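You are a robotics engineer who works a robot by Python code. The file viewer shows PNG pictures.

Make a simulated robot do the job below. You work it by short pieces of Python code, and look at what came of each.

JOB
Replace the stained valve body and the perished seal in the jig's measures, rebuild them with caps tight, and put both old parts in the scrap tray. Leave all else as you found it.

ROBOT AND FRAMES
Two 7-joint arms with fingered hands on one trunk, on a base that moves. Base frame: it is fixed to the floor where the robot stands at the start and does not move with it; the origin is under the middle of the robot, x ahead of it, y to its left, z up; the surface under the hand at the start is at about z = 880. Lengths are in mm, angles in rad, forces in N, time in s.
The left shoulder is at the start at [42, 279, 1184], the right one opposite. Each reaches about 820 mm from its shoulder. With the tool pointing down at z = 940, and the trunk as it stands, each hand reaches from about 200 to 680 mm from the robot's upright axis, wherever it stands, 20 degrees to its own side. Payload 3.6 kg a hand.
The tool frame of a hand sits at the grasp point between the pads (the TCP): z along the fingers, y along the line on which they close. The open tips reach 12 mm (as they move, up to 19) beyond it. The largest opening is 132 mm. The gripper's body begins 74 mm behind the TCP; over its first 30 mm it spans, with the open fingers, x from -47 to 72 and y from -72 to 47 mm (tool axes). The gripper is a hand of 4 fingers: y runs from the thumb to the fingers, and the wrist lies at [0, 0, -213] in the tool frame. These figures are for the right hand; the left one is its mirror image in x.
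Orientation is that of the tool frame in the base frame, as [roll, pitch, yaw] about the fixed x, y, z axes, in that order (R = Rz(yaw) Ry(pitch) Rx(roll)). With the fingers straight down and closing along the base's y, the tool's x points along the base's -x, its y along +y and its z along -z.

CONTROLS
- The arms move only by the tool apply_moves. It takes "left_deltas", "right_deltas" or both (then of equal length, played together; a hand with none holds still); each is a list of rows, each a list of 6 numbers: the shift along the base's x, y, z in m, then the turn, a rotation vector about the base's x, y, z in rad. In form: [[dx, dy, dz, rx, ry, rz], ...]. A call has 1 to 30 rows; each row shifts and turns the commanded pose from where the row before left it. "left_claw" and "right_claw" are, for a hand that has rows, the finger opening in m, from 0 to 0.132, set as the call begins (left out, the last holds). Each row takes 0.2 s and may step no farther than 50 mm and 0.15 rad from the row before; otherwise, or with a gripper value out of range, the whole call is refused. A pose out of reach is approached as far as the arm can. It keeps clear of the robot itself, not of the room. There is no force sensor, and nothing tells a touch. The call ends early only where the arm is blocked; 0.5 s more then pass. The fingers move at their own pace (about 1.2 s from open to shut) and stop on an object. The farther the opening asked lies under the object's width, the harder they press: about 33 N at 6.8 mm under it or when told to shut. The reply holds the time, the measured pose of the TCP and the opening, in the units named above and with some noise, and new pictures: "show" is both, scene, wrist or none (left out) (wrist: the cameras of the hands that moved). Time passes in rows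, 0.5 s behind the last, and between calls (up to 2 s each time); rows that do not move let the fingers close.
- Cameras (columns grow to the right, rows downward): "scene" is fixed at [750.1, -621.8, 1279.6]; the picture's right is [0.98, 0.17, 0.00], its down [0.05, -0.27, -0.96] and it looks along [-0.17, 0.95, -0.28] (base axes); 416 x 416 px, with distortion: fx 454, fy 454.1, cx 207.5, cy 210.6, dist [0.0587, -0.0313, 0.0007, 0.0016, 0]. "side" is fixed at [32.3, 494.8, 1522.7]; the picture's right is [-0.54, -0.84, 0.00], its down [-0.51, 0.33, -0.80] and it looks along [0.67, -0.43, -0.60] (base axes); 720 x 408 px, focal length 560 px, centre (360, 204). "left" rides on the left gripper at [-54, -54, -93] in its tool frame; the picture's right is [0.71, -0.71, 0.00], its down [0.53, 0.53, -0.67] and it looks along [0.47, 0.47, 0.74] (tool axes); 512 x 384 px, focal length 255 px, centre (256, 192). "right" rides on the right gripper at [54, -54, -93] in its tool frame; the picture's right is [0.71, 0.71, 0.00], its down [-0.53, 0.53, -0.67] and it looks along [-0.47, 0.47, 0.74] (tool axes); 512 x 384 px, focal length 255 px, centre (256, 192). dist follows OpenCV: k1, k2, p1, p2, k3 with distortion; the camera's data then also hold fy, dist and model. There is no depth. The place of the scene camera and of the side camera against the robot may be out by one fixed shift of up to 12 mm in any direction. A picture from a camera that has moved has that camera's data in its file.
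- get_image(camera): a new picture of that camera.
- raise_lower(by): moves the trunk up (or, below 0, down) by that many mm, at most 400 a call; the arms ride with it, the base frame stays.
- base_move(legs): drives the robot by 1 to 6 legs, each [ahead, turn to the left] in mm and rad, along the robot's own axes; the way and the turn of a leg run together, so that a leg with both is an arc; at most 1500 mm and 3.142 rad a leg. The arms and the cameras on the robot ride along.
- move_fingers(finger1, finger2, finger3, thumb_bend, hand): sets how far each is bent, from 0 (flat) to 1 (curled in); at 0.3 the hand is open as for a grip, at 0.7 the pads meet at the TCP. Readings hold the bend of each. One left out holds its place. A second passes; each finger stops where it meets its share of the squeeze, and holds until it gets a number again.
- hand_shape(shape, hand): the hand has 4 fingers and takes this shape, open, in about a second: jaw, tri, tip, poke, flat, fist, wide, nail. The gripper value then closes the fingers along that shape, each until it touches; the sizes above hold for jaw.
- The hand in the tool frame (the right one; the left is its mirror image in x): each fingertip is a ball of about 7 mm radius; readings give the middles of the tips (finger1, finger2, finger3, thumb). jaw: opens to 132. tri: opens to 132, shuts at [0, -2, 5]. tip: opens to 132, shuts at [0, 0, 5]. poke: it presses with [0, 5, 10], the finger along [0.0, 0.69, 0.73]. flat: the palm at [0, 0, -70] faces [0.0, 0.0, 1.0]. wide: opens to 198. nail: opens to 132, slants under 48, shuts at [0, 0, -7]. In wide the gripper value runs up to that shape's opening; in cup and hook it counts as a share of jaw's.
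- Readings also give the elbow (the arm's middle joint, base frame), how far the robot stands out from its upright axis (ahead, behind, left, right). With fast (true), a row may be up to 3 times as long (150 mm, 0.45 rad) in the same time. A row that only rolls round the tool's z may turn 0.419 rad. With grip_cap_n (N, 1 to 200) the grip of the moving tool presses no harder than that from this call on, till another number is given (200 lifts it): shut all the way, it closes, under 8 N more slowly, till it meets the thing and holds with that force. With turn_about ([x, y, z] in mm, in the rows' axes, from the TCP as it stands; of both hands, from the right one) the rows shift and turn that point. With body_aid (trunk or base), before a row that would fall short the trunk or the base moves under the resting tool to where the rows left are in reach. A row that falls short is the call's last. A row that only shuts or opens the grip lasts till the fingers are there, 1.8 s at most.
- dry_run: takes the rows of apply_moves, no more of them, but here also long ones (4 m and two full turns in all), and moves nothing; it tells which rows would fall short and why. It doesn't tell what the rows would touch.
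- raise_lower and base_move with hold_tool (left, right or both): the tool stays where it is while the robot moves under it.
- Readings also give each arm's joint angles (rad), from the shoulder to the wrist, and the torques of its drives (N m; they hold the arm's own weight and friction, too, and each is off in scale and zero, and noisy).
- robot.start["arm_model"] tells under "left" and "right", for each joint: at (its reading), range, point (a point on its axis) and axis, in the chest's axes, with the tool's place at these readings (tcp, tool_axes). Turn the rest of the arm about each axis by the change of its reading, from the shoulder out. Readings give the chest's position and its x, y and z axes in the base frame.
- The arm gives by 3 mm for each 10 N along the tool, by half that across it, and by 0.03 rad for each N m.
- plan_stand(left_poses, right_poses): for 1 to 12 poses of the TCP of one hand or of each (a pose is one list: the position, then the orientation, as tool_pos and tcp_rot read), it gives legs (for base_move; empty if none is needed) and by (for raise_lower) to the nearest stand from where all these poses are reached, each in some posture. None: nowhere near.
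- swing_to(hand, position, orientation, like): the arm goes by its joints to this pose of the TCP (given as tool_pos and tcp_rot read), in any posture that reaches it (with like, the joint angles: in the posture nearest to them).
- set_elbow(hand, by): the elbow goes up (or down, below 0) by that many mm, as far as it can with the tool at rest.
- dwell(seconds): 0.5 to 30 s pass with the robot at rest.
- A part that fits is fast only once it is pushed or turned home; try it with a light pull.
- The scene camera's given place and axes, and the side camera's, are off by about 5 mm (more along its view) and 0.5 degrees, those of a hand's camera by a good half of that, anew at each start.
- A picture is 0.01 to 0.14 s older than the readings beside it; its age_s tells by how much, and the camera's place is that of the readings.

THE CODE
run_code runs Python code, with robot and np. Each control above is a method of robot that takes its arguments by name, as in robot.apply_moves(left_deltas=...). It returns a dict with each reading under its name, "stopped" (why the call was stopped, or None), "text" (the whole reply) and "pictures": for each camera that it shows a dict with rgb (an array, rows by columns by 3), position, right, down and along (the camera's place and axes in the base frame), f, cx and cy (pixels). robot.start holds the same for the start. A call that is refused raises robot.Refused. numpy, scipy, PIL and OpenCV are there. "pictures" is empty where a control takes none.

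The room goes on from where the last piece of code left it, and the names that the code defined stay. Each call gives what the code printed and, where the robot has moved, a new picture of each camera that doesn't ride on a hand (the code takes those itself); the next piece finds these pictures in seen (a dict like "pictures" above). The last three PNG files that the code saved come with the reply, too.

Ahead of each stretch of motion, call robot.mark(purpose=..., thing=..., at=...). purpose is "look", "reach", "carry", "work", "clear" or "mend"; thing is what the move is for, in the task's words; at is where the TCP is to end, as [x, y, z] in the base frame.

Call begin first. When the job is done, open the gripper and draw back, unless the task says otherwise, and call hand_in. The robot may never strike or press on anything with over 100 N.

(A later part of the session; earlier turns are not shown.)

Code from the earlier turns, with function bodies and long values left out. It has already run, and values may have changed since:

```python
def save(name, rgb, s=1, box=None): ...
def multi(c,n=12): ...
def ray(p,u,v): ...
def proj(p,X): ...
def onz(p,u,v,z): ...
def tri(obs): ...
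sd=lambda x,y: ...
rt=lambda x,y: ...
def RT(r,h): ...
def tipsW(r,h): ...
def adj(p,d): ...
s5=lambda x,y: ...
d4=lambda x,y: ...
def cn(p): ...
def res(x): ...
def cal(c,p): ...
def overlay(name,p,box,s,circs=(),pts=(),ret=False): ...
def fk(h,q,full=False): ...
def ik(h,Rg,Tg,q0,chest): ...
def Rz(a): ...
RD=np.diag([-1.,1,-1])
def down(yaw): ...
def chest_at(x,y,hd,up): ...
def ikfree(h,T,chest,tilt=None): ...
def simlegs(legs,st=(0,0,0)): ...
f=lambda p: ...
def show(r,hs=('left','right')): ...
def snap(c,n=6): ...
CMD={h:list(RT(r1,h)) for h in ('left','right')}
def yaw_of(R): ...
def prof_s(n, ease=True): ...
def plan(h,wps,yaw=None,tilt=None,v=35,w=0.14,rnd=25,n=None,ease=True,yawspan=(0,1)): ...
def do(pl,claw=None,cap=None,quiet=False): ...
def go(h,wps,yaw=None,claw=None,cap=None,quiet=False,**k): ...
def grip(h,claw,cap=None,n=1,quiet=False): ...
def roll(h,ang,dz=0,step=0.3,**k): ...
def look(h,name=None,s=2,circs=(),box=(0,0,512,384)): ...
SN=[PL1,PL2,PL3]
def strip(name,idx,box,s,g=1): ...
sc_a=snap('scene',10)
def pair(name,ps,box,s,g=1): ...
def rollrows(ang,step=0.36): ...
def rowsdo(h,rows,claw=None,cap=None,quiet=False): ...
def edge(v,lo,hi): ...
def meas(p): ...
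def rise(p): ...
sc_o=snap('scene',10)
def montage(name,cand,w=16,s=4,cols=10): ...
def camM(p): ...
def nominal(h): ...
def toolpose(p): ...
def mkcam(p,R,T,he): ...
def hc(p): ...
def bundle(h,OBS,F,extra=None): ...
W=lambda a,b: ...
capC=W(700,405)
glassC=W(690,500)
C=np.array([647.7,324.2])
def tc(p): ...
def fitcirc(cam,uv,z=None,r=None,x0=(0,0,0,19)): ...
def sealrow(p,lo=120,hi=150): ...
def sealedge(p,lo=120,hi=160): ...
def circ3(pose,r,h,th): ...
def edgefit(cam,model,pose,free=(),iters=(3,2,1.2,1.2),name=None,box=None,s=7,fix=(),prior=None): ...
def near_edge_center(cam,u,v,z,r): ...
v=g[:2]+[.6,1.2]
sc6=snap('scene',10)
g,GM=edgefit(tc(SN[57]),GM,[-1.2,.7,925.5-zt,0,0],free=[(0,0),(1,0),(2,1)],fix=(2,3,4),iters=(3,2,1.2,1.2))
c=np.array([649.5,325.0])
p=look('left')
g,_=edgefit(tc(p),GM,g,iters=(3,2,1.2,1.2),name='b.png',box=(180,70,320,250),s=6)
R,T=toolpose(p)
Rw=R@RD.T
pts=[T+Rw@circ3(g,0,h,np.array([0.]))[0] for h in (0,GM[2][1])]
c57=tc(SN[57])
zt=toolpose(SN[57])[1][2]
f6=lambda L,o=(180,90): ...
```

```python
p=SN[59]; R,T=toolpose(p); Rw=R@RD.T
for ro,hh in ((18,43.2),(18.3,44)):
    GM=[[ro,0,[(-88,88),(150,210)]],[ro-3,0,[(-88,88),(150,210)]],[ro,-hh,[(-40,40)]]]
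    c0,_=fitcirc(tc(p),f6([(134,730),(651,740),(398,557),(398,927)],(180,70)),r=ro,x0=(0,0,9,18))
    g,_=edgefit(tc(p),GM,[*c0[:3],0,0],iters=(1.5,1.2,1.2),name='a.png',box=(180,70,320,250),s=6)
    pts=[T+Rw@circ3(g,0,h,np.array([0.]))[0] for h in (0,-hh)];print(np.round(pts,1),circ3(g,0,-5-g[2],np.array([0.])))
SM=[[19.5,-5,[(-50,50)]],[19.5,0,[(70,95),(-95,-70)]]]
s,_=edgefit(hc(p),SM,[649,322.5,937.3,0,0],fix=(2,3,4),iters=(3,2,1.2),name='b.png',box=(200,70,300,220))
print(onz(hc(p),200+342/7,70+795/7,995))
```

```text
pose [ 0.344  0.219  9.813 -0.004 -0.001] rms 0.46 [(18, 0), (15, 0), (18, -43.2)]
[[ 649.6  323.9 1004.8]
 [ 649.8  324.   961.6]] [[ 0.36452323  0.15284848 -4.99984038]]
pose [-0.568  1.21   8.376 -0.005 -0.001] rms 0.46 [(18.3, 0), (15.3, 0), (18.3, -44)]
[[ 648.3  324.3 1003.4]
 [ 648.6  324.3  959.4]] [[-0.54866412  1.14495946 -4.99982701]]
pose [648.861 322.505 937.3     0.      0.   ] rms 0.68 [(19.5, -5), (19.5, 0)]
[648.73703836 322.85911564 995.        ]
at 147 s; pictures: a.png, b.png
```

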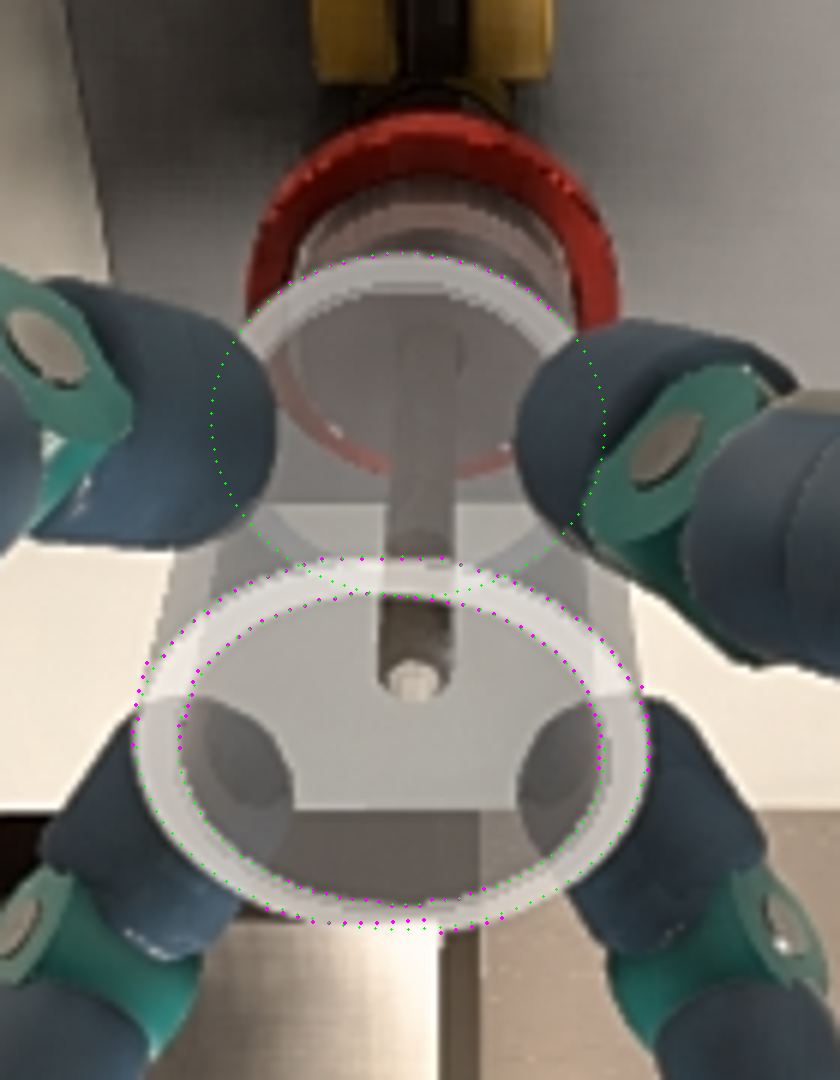

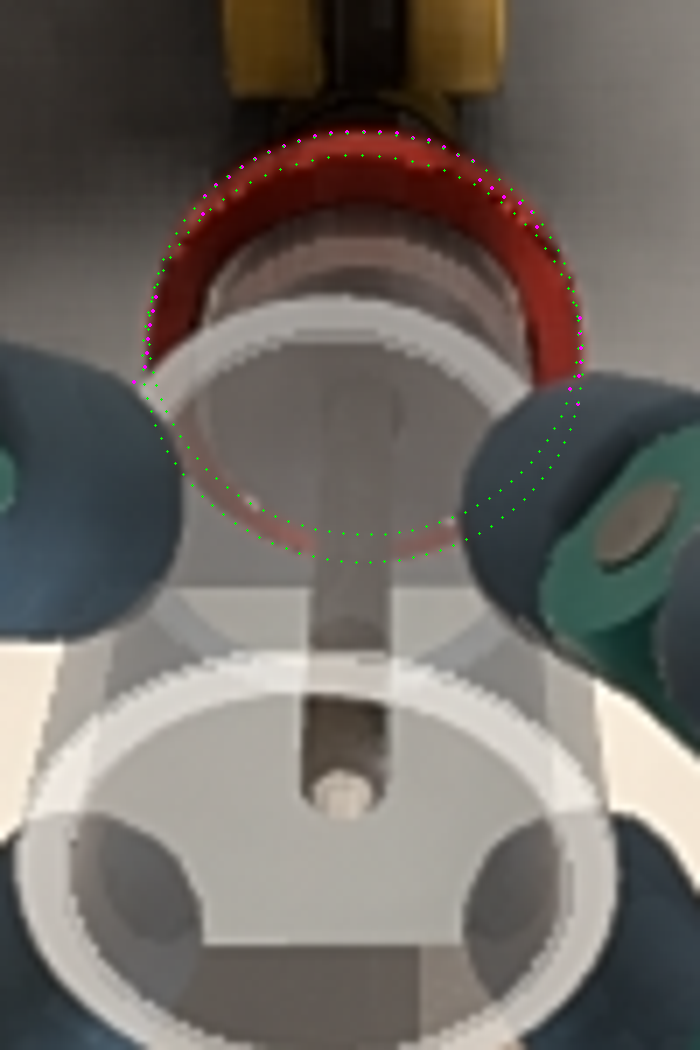

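```python
GM=[[18.15,0,[(-88,88),(150,210)]],[15.15,0,[(-88,88),(150,210)]],[18.15,-43.6,[(-40,40)]]]
T=CMD['left'][1]
r=go('left',[T+[-.4,-1.3,-10],T+[-.4,-1.3,-22]],v=5); p=look('left')
g,_=edgefit(tc(p),GM,[-.1,.7,9.1,0,0],iters=(2,1.2,1.2))
strip('a.png',[24,60],(180,70,320,250),5,.8)
sc7=snap('scene',10); pair('b.png',[sc_o,sc7],(215,185,270,265),12,.7); meas(sc7)
```

```text
left t 148.6 rows 7 pos [650.  322.  972.7] err [ 0.9 -1.7  2.7] rot err [ 0.003 -0.003 -0.   ] yaw 0.58 open 30.3
   q [ 1.16  1.22 -1.04  2.05 -1.58  1.58  0.23] tq [8.78, 4.34, 3.41, -0.48, -0.14, -0.17, -0.18]
   tips [[-22.0, 0.4, 4.7], [-0.6, 23.9, 4.3], [23.5, 0.3, 5.2], [-0.2, -21.5, 4.6]] mid [649.4 322.6 968. ]
snap 60
pose [ 0.373 -0.028 10.893  0.008  0.004] rms 0.45 [(18.15, 0), (15.15, 0), (18.15, -43.6)]
cap 215.11 seal 237.18 bar [98. 78. 40. 43. 42. 21. 27.  1.  0. 16. 35. 41. 44. 52.]
at 149 s; pictures: scene, side, a.png, b.png
```

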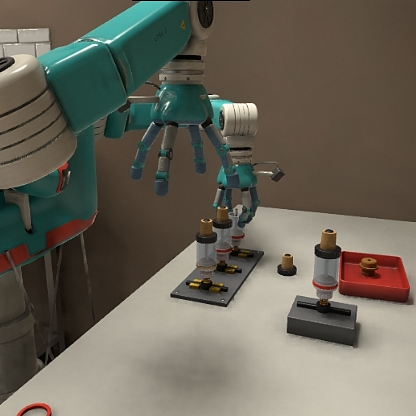

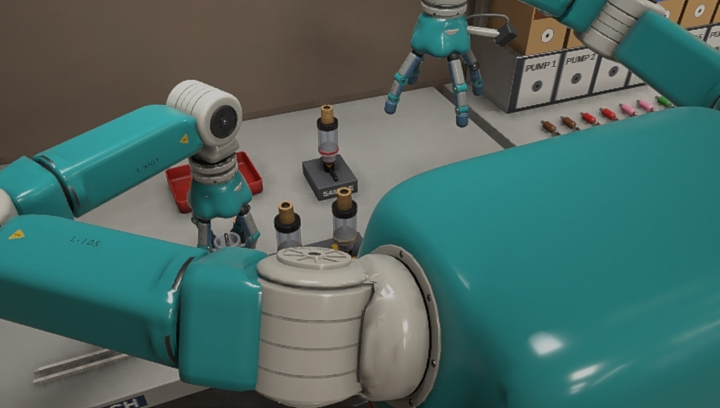

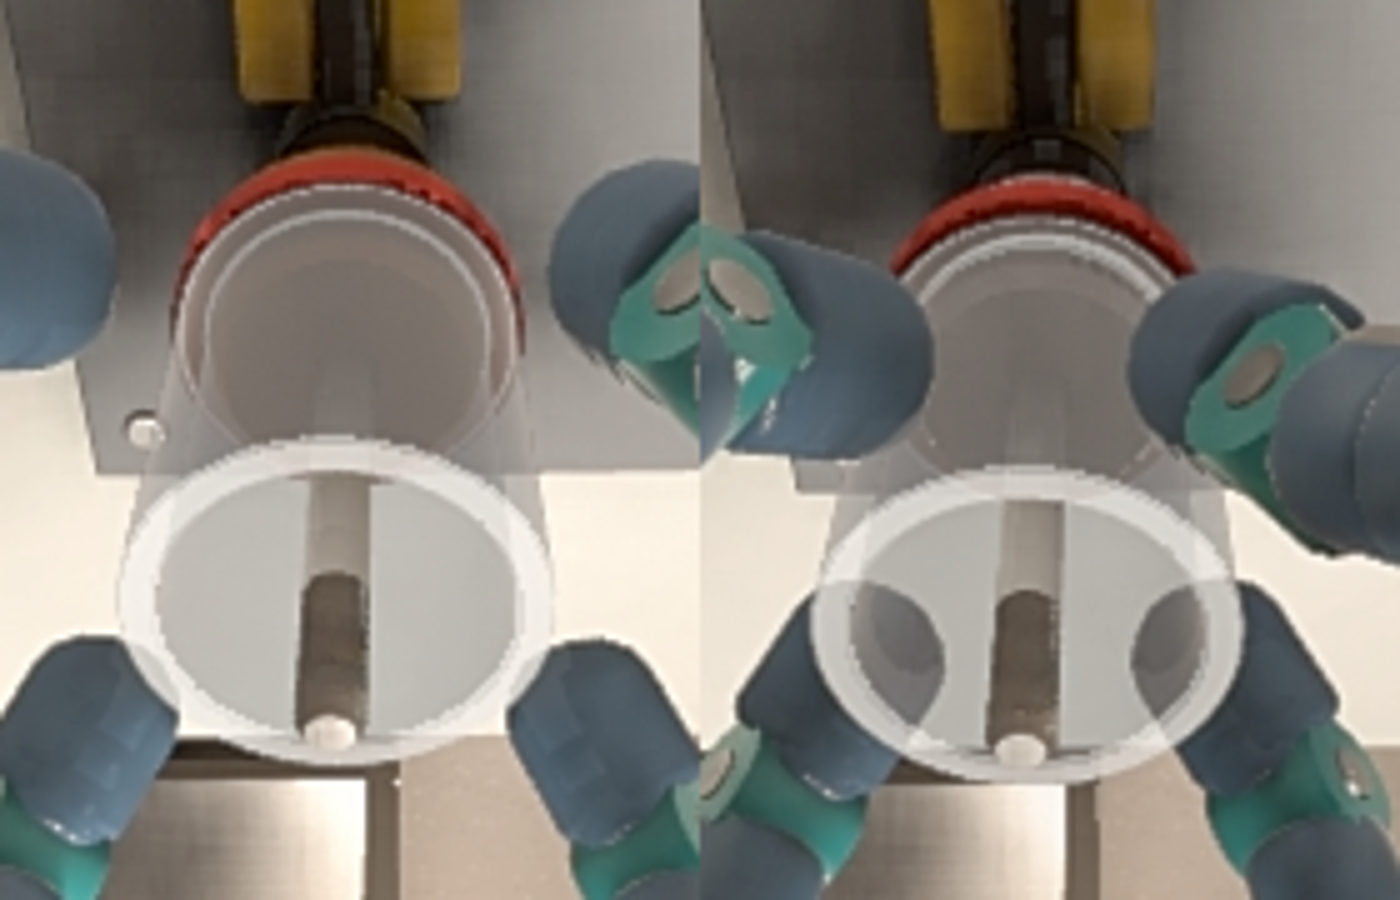

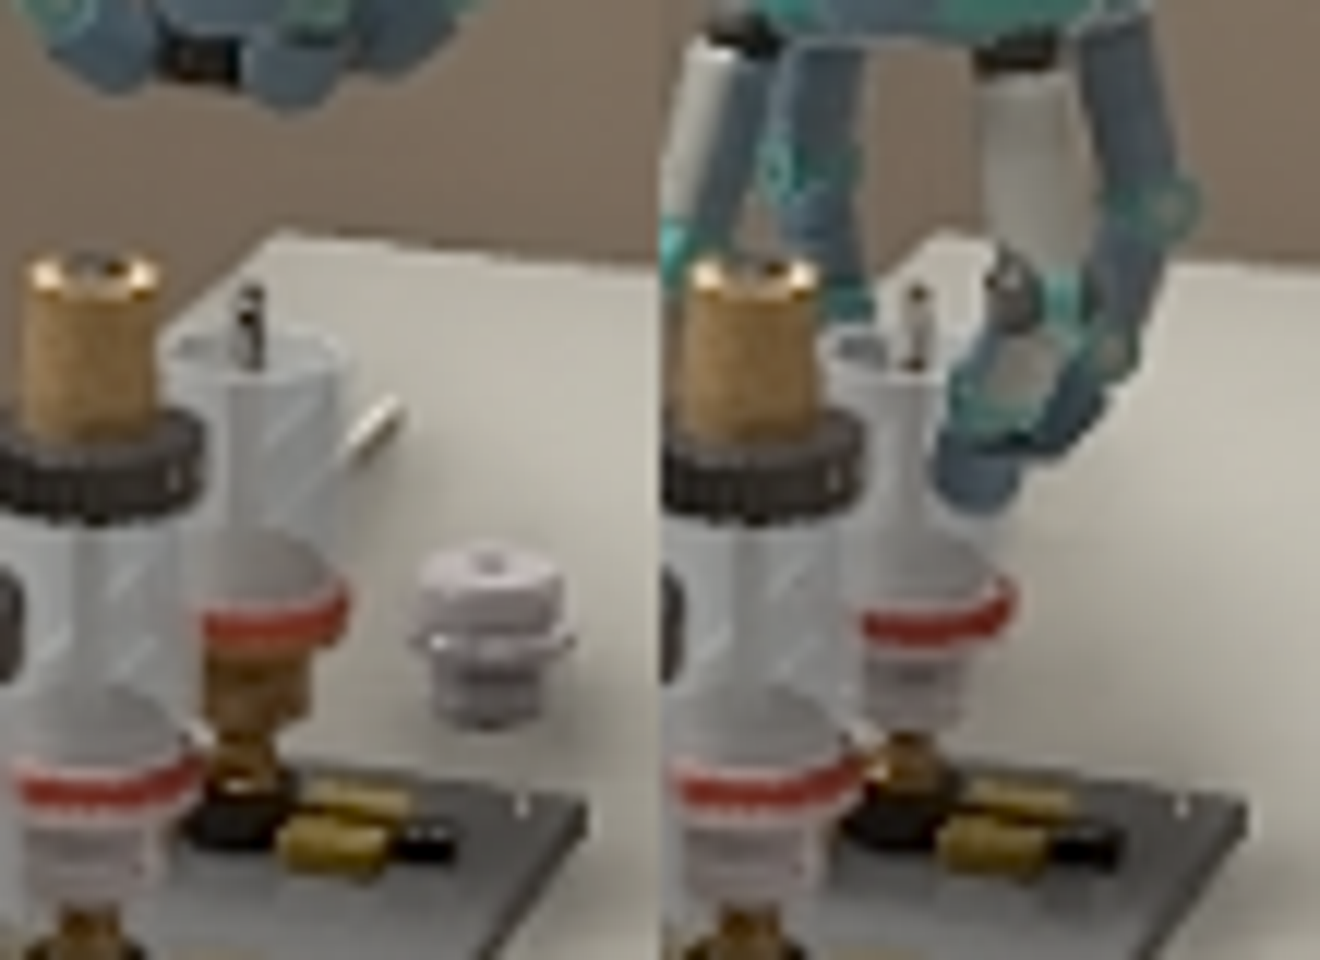

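```python
overlay('c.png',hc(SN[23]),(195,120,300,250),8,[(*capC,880.5,19.5),(*capC,889.5,19.5),(*capC,917,10.5)])
r=grip('left',52,quiet=True); p=look('left')
robot.mark(purpose='reach',thing='cap of the rebuilt measure',at=[*capC,894])
T=CMD['left'][1]; v=capC+[.8,.8]
r=go('left',[[T[0],T[1],1030],[*v,1030],[*v,905]],yaw=2.15,rnd=28,yawspan=(.05,.85),v=32,w=.149,quiet=True)
r=go('left',[[*v,892.3]],v=5); p=look('left'); print(toolpose(p)[1])
zt=toolpose(p)[1][2]
overlay('a.png',tc(p),(195,120,300,250),8,[(0,0,880.5-zt,19.5),(0,0,889.5-zt,19.5),(0,0,917-zt,10.5)])
sc7=snap('scene',10); pair('b.png',[sc_o,sc7],(215,185,270,265),12,.7); meas(sc7)
```

```text
snap 61
left t 154.6 rows 4 pos [763.6 264.6 894.5] err [-1.1 -1.6  2.2] rot err [ 0.003  0.006 -0.   ] yaw 2.15 open 50.8
   q [ 1.2   0.83 -1.17  1.43 -1.72  1.5   1.55] tq [13.71, 4.7, 4.83, 0.25, 0.02, -0.03, -0.2]
   tips [[-32.6, -0.5, 5.2], [0.1, 33.0, 6.3], [32.9, -0.1, 5.6], [0.6, -33.4, 5.8]] mid [763.9 264.5 888.8]
snap 62
[763.70653861 264.49755404 893.48001848]
cap 216.25 seal 236.66 bar [154. 134.  78.  88.  85.  45.  63.   5.   2.  47.  87.  89.  89.  94.]
at 155 s; pictures: scene, side, c.png, a.png, b.png
```

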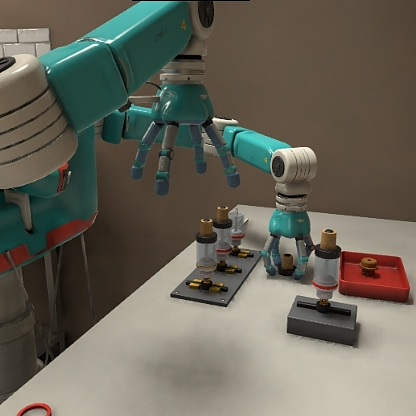

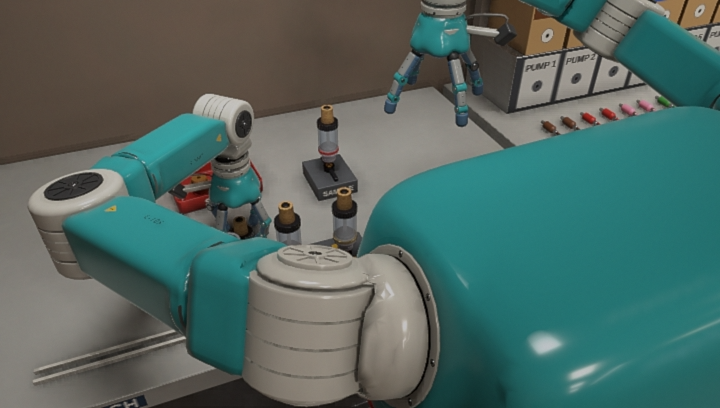

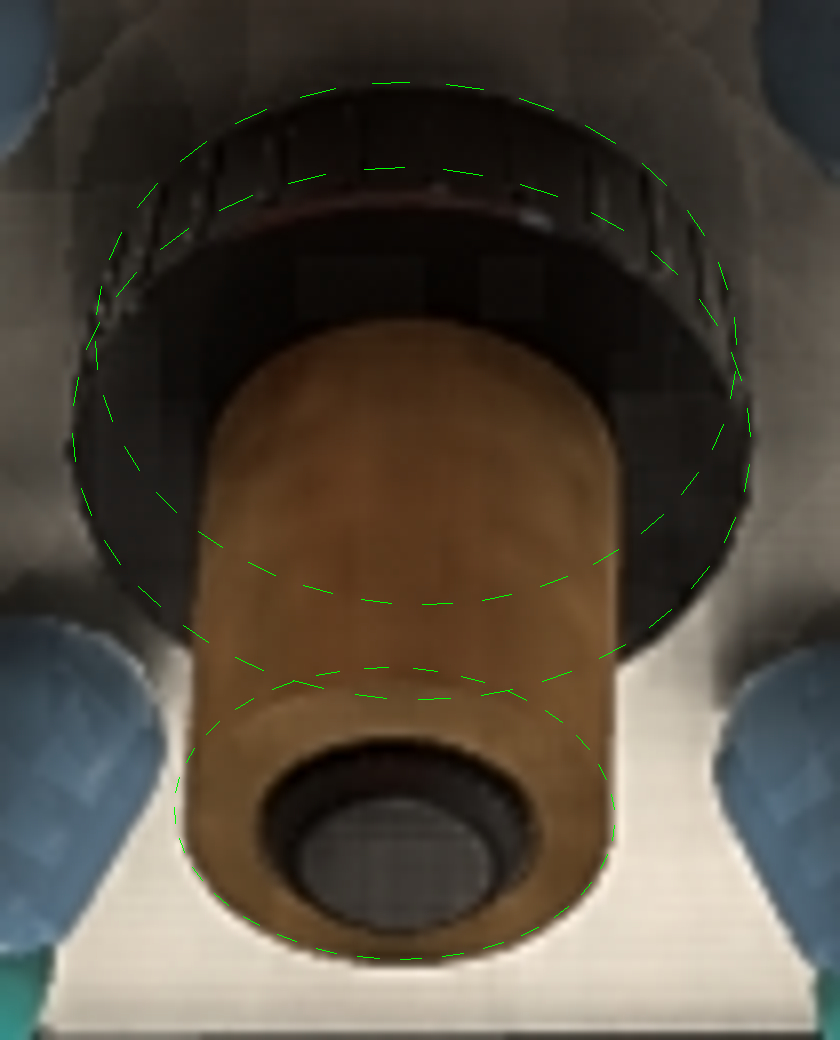

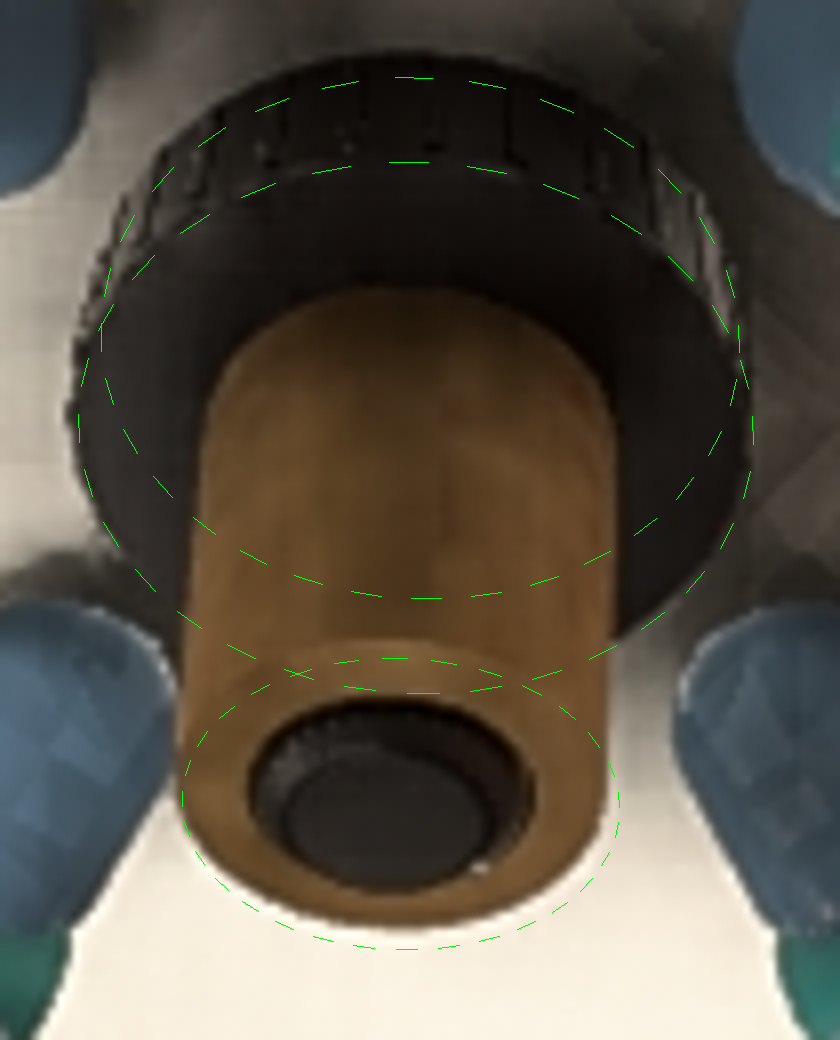

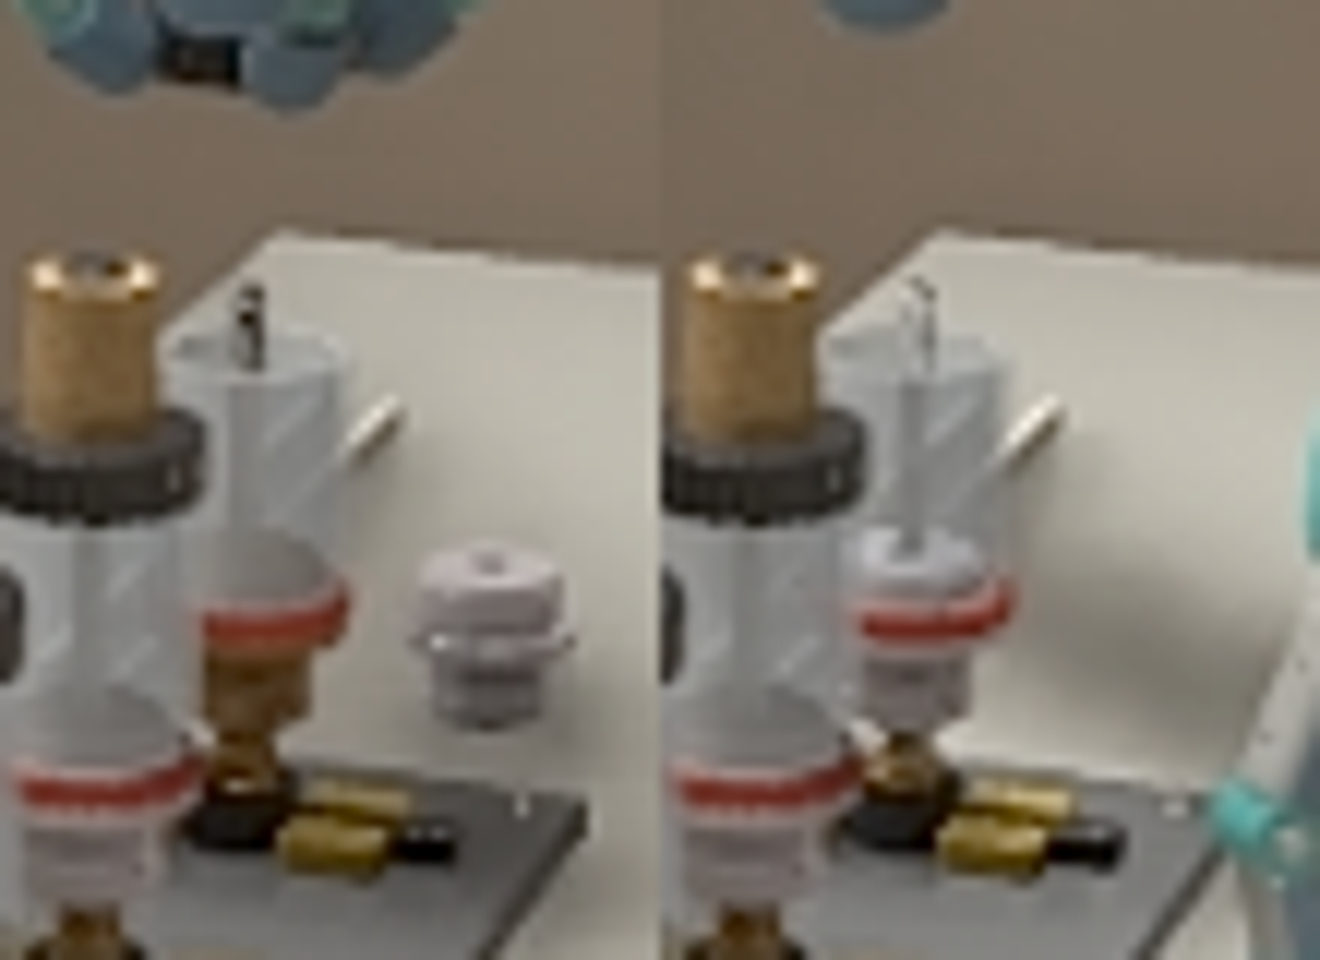

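```python
CM=[[19.6,0,[(-20,20)]],[19.6,10.5,[(76,116),(-116,-76)]],[10.2,36.8,[(110,250)]],[12,12,[(-60,60)]]]
k62,CM=edgefit(tc(SN[62]),CM,[.7,-1.3,880.5-zt,0,0],free=[(1,0),(2,0),(2,1),(3,1)],fix=(2,3,4),iters=(2,1.5,1.2),name='c.png',box=(195,120,300,250))
r=grip('left',25,cap=14); p=look('left')
k,_=edgefit(tc(p),CM,[0,0.5,-11,0,0],iters=(4,3,2,1.2,1.2))
robot.mark(purpose='carry',thing='cap, on to the spindle',at=[*C,1000])
T=CMD['left'][1]; c=np.array([649.2,324.3])
r=go('left',[[T[0],T[1],1040],[*c,1040],[*c,1024]],yaw=3.2,rnd=25,yawspan=(.05,.9),v=32,w=.149); p=look('left')
k,_=edgefit(tc(p),CM,k,iters=(2,1.2,1.2),name='a.png',box=(195,70,300,250),s=6)
R,T=toolpose(p); Rw=R@RD.T
pts=[T+Rw@circ3(k,0,h,np.array([0.]))[0] for h in (0,36.8)];print(np.round(pts,1))
overlay('b.png',hc(p),(195,70,300,170),9,[(*pts[0][:2],z,rr) for z,rr in ((982,18.15),(982,15.15),(995,2),(979.3,3))])
```

```text
pose [  1.251  -0.766 -12.98    0.      0.   ] rms 0.19 [(19.6, 0), (np.float64(19.22), 10.5), (np.float64(10.23), np.float64(36.52)), (12, np.float64(11.37))]
left t 155.7 rows 1 pos [763.4 264.6 894.4] err [-1.3 -1.6  2.1] rot err [ 0.003  0.006 -0.   ] yaw 2.15 open 34.6
   q [ 1.2   0.83 -1.17  1.43 -1.72  1.5   1.55] tq [14.17, 4.62, 5.16, 0.37, 0.07, -0.02, -0.18]
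   tips [[-24.0, -0.6, 5.3], [0.7, 23.1, 5.0], [21.2, -0.3, 4.8], [-0.6, -22.8, 4.9]] mid [763.1 265.3 889.4]
snap 63
pose [  0.668  -0.205 -11.491  -0.006   0.008] rms 0.24 [(19.6, 0), (np.float64(19.22), 10.5), (np.float64(10.23), np.float64(36.52)), (12, np.float64(11.37))]
left t 158.6 rows 12 pos [ 649.9  322.3 1024.3] err [ 0.7 -2.   0.3] rot err [0.002 0.004 0.001] yaw 3.2 open 34.5
   q [ 1.28  1.26 -1.02  2.04 -1.44  1.66  2.84] tq [10.52, 4.3, 4.94, -1.0, 0.14, 0.03, -0.22]
   tips [[-23.4, -0.3, 5.2], [0.7, 23.1, 5.0], [21.2, -0.3, 4.8], [-0.6, -22.8, 4.9]] mid [ 649.4  322.4 1019.3]
snap 64
pose [  0.498  -0.172 -11.518  -0.003   0.004] rms 0.22 [(19.6, 0), (np.float64(19.22), 10.5), (np.float64(10.23), np.float64(36.52)), (12, np.float64(11.37))]
[[ 648.8  322.4 1013.1]
 [ 648.8  322.2 1049.9]]
at 159 s; pictures: scene, side, c.png, a.png, b.png
```

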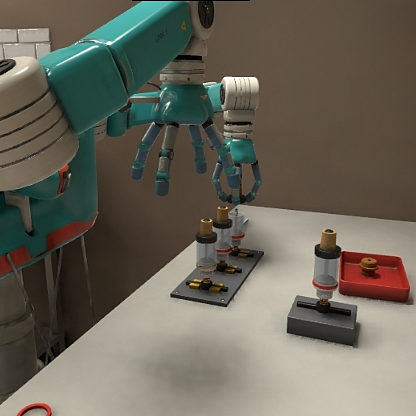

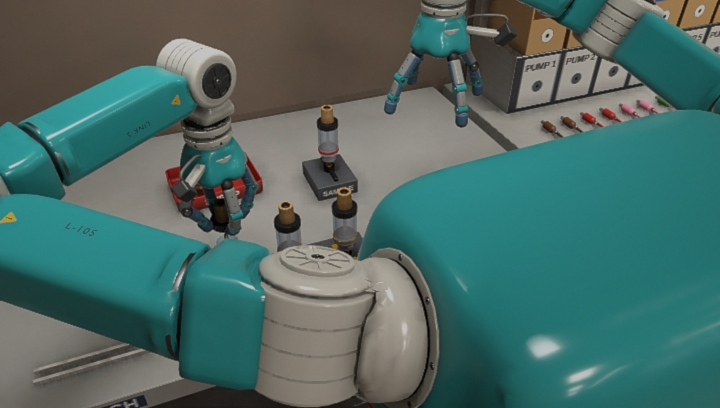

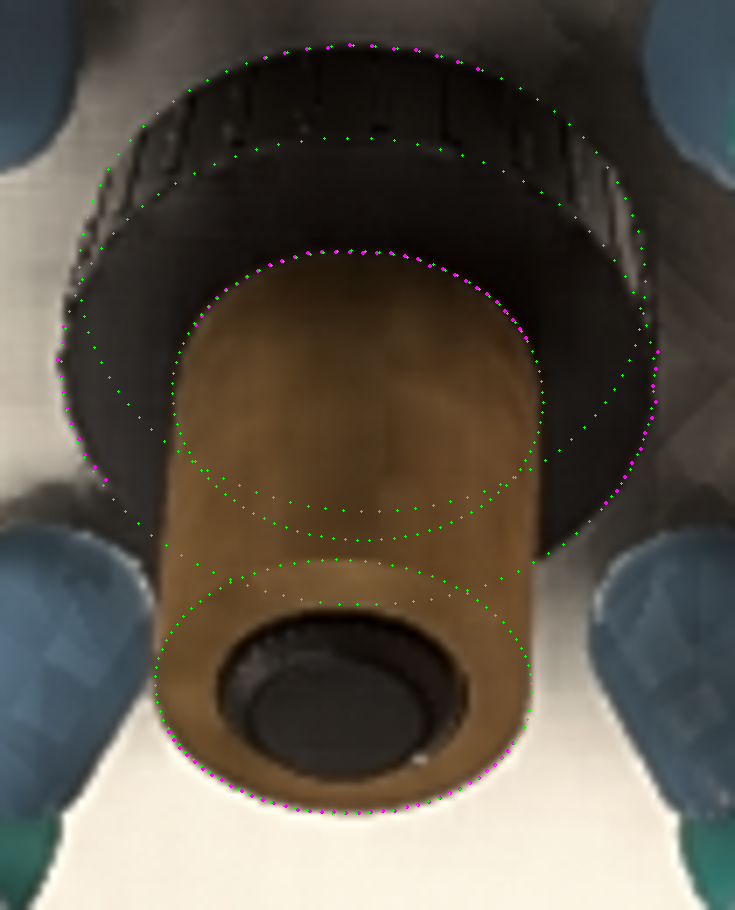

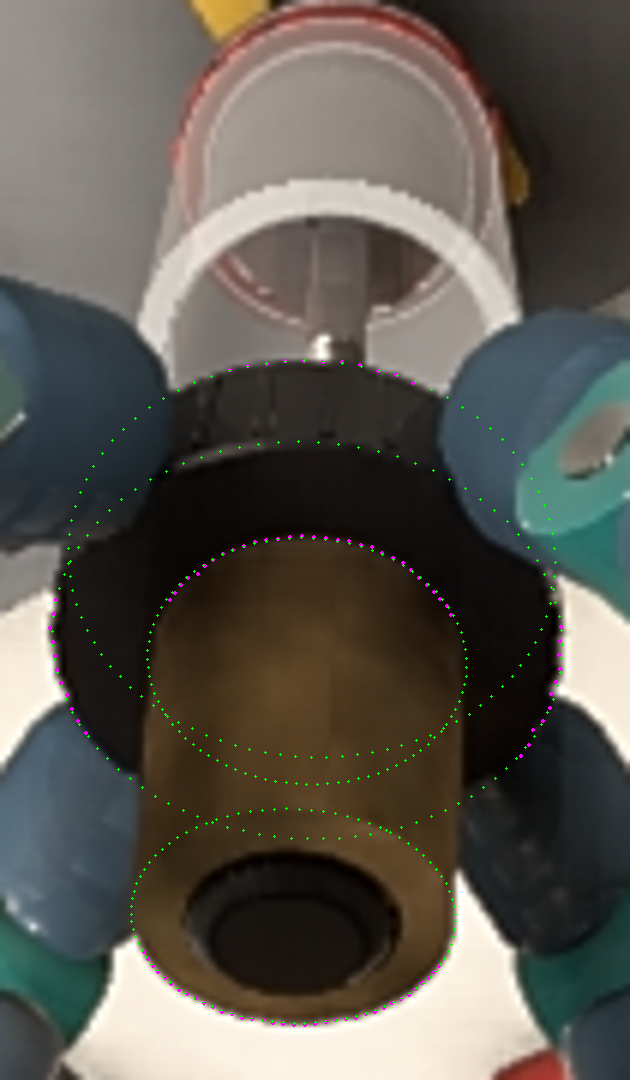

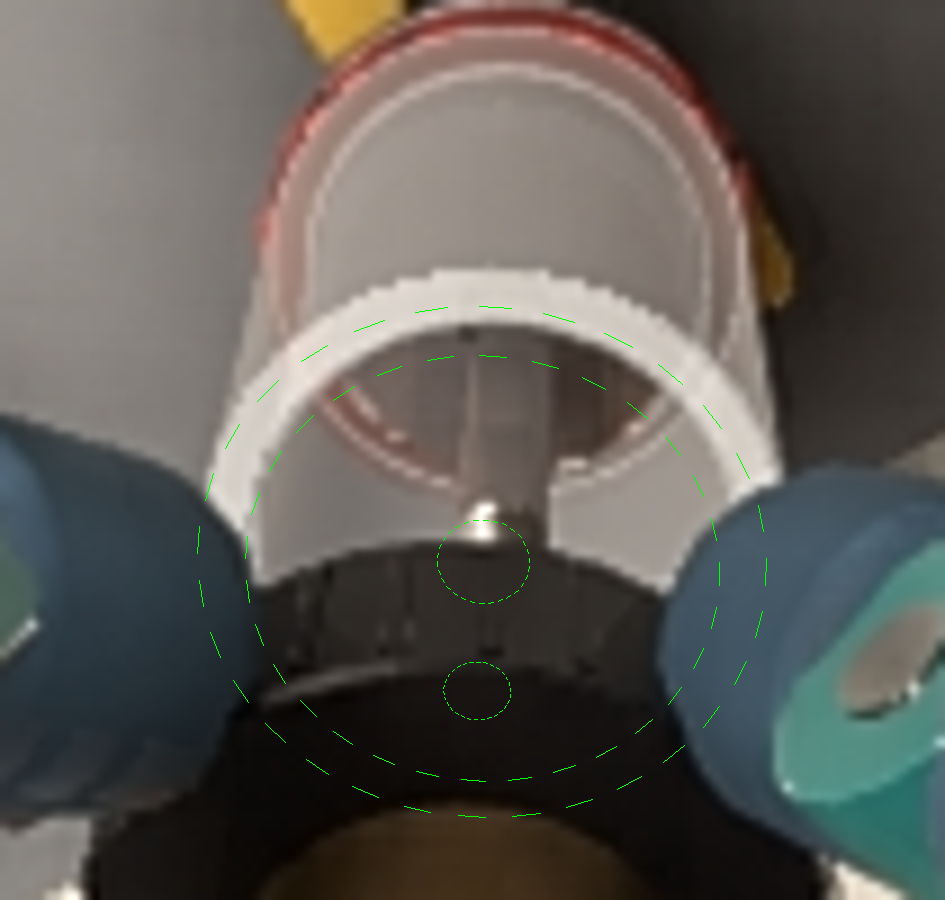

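```python
p=SN[64]
print('rod64',near_edge_center(hc(p),195+505/9,70+503/9,979.3,3))
g64,_=edgefit(hc(p),[[18.15,0,[(-70,70)]],[15.15,0,[(-70,70)]]],[647.5,324.5,982,0,0],fix=(2,3,4),iters=(2.5,1.5,1.2))
g61,_=edgefit(hc(SN[61]),GM[:2],[649.5,323,982,0,0],fix=(2,3,4),iters=(2.5,1.5,1.2),name='a.png',box=(195,110,300,240),s=8)
print(tri([(hc(p),*proj(hc(p),g64[:3])[0]),(hc(SN[61]),*proj(hc(SN[61]),g61[:3])[0])]))
sc8=snap('scene',10)
overlay('b.png',cal('scene',sc8),(222,183,252,222),26,[(*pts[0],19.6),(*pts[0][:2],995,3),(*pts[0][:2],982,18.15)])
```

```text
rod64 [648.72394408 324.1766114 ]
pose [647.698 324.536 982.      0.      0.   ] rms 0.39 [(18.15, 0), (15.15, 0)]
pose [650.672 323.26  982.      0.      0.   ] rms 1.03 [(18.15, 0), (15.15, 0)]
(array([648.6, 323.8, 979.8]), [0.1, 0.1])
at 159 s; pictures: a.png, b.png
```

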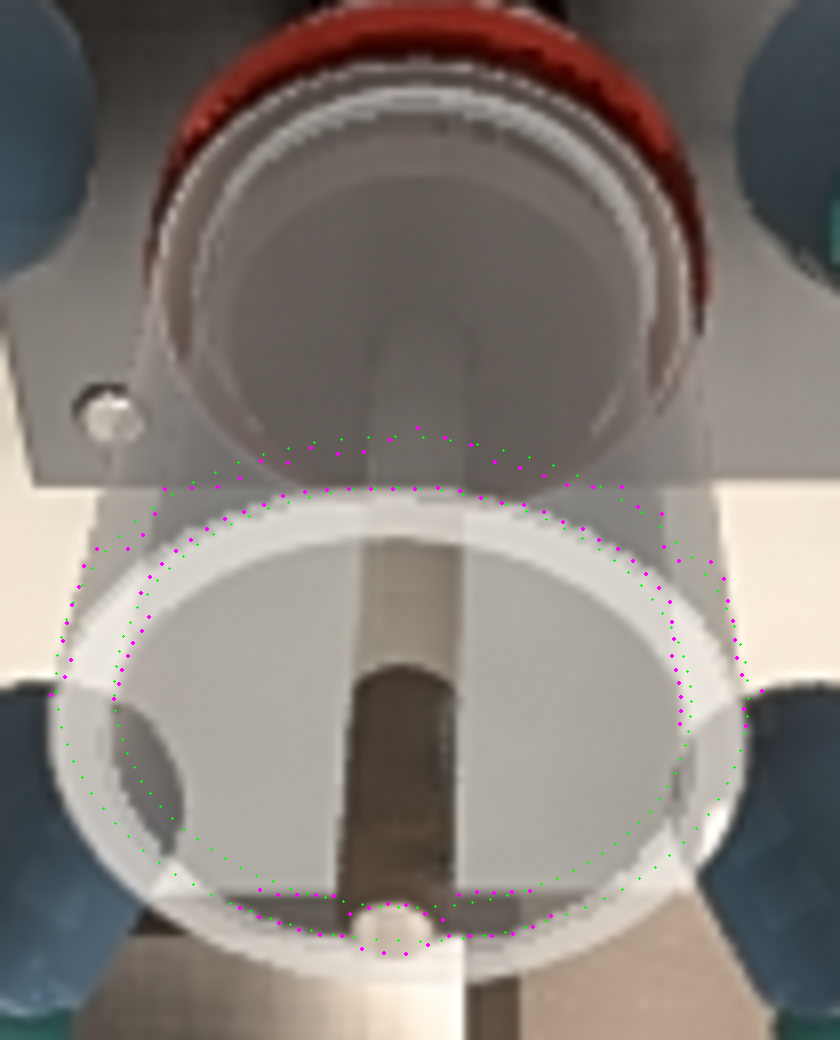

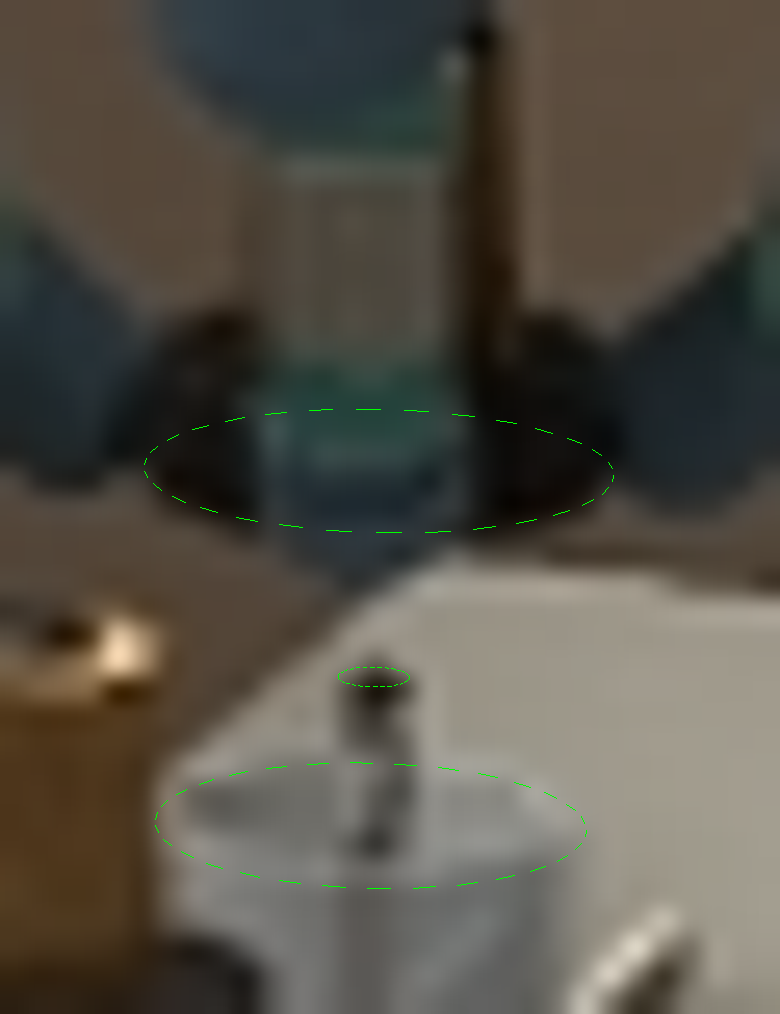

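```python
def capz(p,k0=None,name=None):
    k,_=edgefit(tc(p),CM,[.3,0,-11.5,0,0] if k0 is None else k0,iters=(3,2,1.2,1.2),name=name,box=(195,70,300,250),s=6)
    R,T=toolpose(p); X=T+R@RD.T@k[:3]; print('cap bottom',X.round(1)); return k
T=CMD['left'][1]
r=go('left',[T+[0,1.3,-10],T+[0,1.3,-23]],v=4.5); p=look('left')
k=capz(p,k,'a.png')
sc9=snap('scene',10); pair('b.png',[sc_a,sc9],(215,185,270,265),12,.7); meas(sc9)
```

```text
left t 160.7 rows 8 pos [ 649.5  325.  1002.1] err [ 0.3 -0.6  1.1] rot err [-0.002  0.004 -0.001] yaw 3.2 open 34.5
   q [ 1.24  1.26 -1.04  2.05 -1.49  1.62  2.84] tq [10.45, 5.31, 5.1, -0.45, 0.08, 0.0, -0.18]
   tips [[-23.4, -0.3, 5.2], [0.7, 23.1, 5.0], [22.7, 0.5, 4.3], [-0.6, -22.8, 4.9]] mid [649.3 324.9 997.3]
snap 65
pose [  0.468  -0.137 -11.53   -0.002   0.004] rms 0.24 [(19.6, 0), (np.float64(19.22), 10.5), (np.float64(10.23), np.float64(36.52)), (12, np.float64(11.37))]
cap bottom [648.8 325.3 990.3]
cap 214.16 seal 236.68 bar [99. 80. 41. 45. 43. 22. 29.  2.  1. 27. 48. 51. 53. 59.]
at 161 s; pictures: scene, side, a.png, b.png
```

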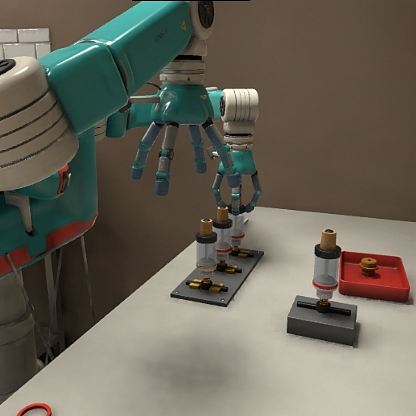

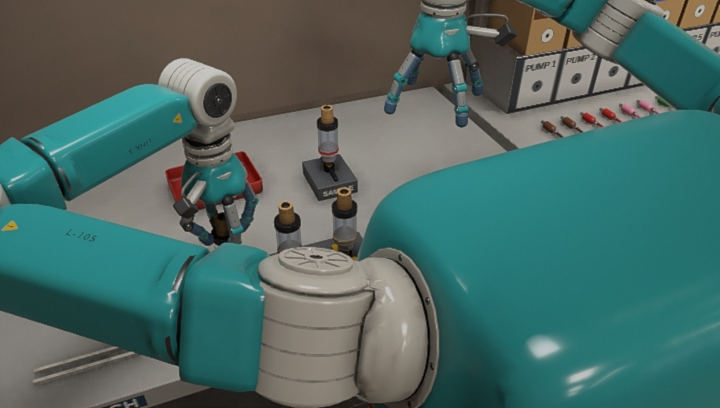

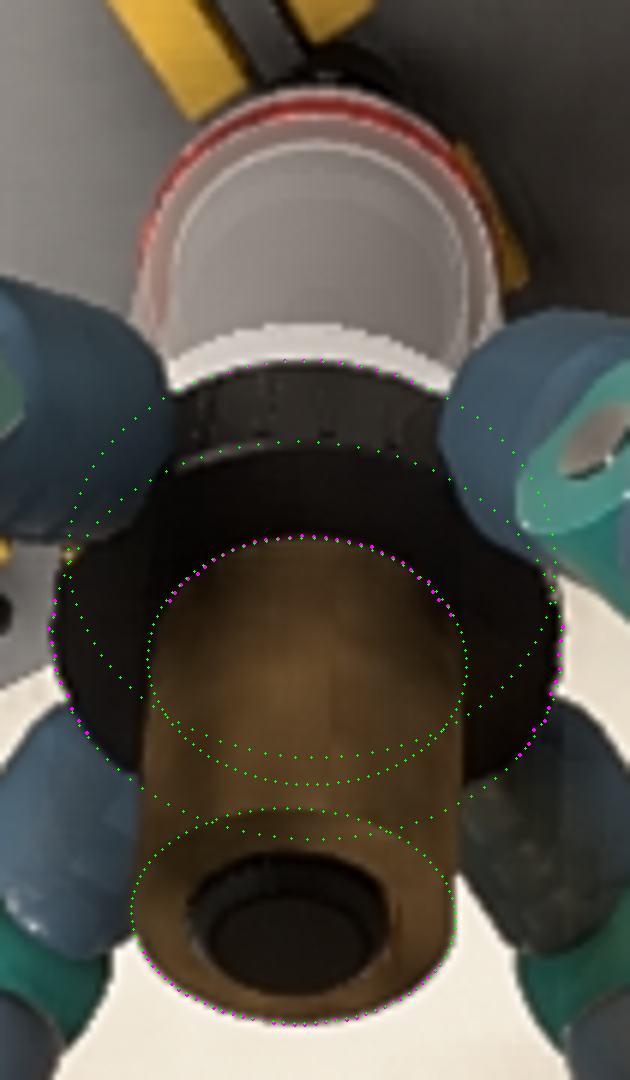

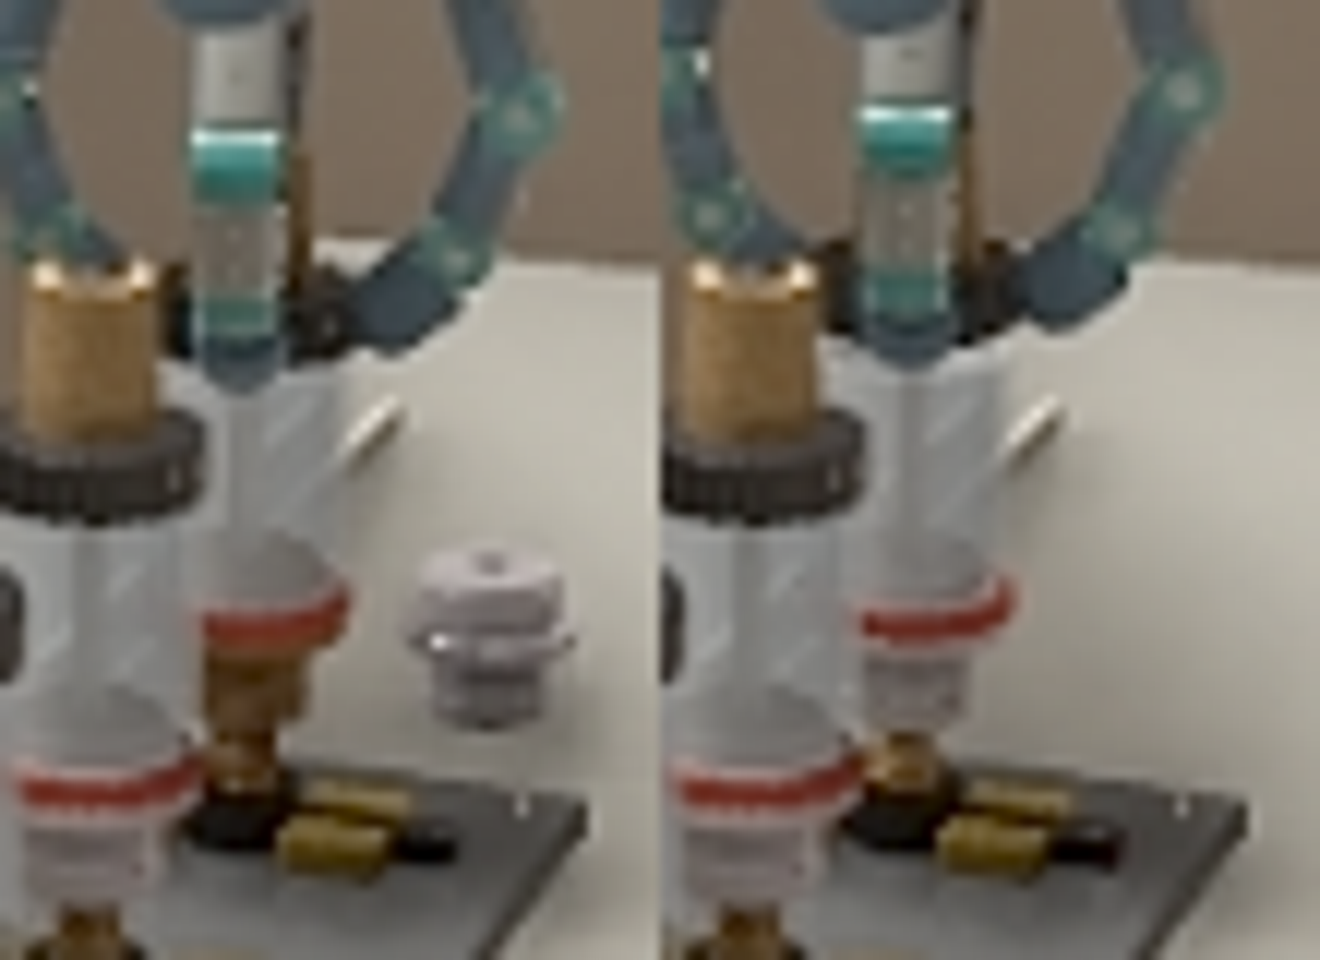

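```python
robot.mark(purpose='work',thing='cap of the rebuilt measure',at=[649,324,997])
r=rowsdo('left',[[0,-.0005,-.0025,0,0,0],[0,0,-.0025,0,0,0]]); p=look('left'); k=capz(p,k)
r=rowsdo('left',rollrows(-2.8,.36)); p=look('left'); k=capz(p,k)
strip('a.png',[65,66,67],(190,30,310,250),4,.6)
sc10=snap('scene',10); pair('b.png',[sc9,sc10],(215,185,270,265),12,.7); meas(sc10)
```

```text
left t 161.6 rows 2 pos [648.6 325.6 999. ] err [-0.6  0.5  3. ] rot err [-0.002  0.002 -0.   ] yaw 3.2 open 34.7
   q [ 1.23  1.26 -1.04  2.05 -1.5   1.61  2.84] tq [8.79, 5.18, 3.69, -0.2, 0.11, 0.1, -0.2]
   tips [[-23.4, -0.3, 5.2], [0.7, 23.1, 5.0], [22.7, 0.5, 4.3], [-0.6, -22.8, 4.9]] mid [648.4 325.5 994.2]
snap 66
pose [  0.481  -0.084 -11.098   0.003  -0.004] rms 0.21 [(19.6, 0), (np.float64(19.22), 10.5), (np.float64(10.23), np.float64(36.52)), (12, np.float64(11.37))]
cap bottom [648.3 325.4 988.3]
left t 164.3 rows 11 pos [647.8 323.9 999. ] err [-1.4 -1.2  3. ] rot err [-0.005 -0.001 -0.   ] yaw 0.4 open 34.8
   q [ 1.18  1.24 -0.98  2.05 -1.52  1.64  0.04] tq [8.7, 4.6, 4.08, -0.19, -0.16, -0.14, -0.24]
   tips [[-23.2, -0.3, 3.7], [0.7, 23.1, 5.0], [22.7, 0.5, 4.3], [-0.6, -22.8, 4.9]] mid [647.8 324.  994.5]
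snap 67
pose [  0.493  -0.223 -10.891  -0.008  -0.01 ] rms 0.34 [(19.6, 0), (np.float64(19.22), 10.5), (np.float64(10.23), np.float64(36.52)), (12, np.float64(11.37))]
cap bottom [648.6 324.1 988.3]
cap 216.07 seal 236.69 bar [102.  82.  42.  45.  44.  26.  14.   4.   1.  15.  40.  45.  47.  52.]
at 164 s; pictures: scene, side, a.png, b.png
```

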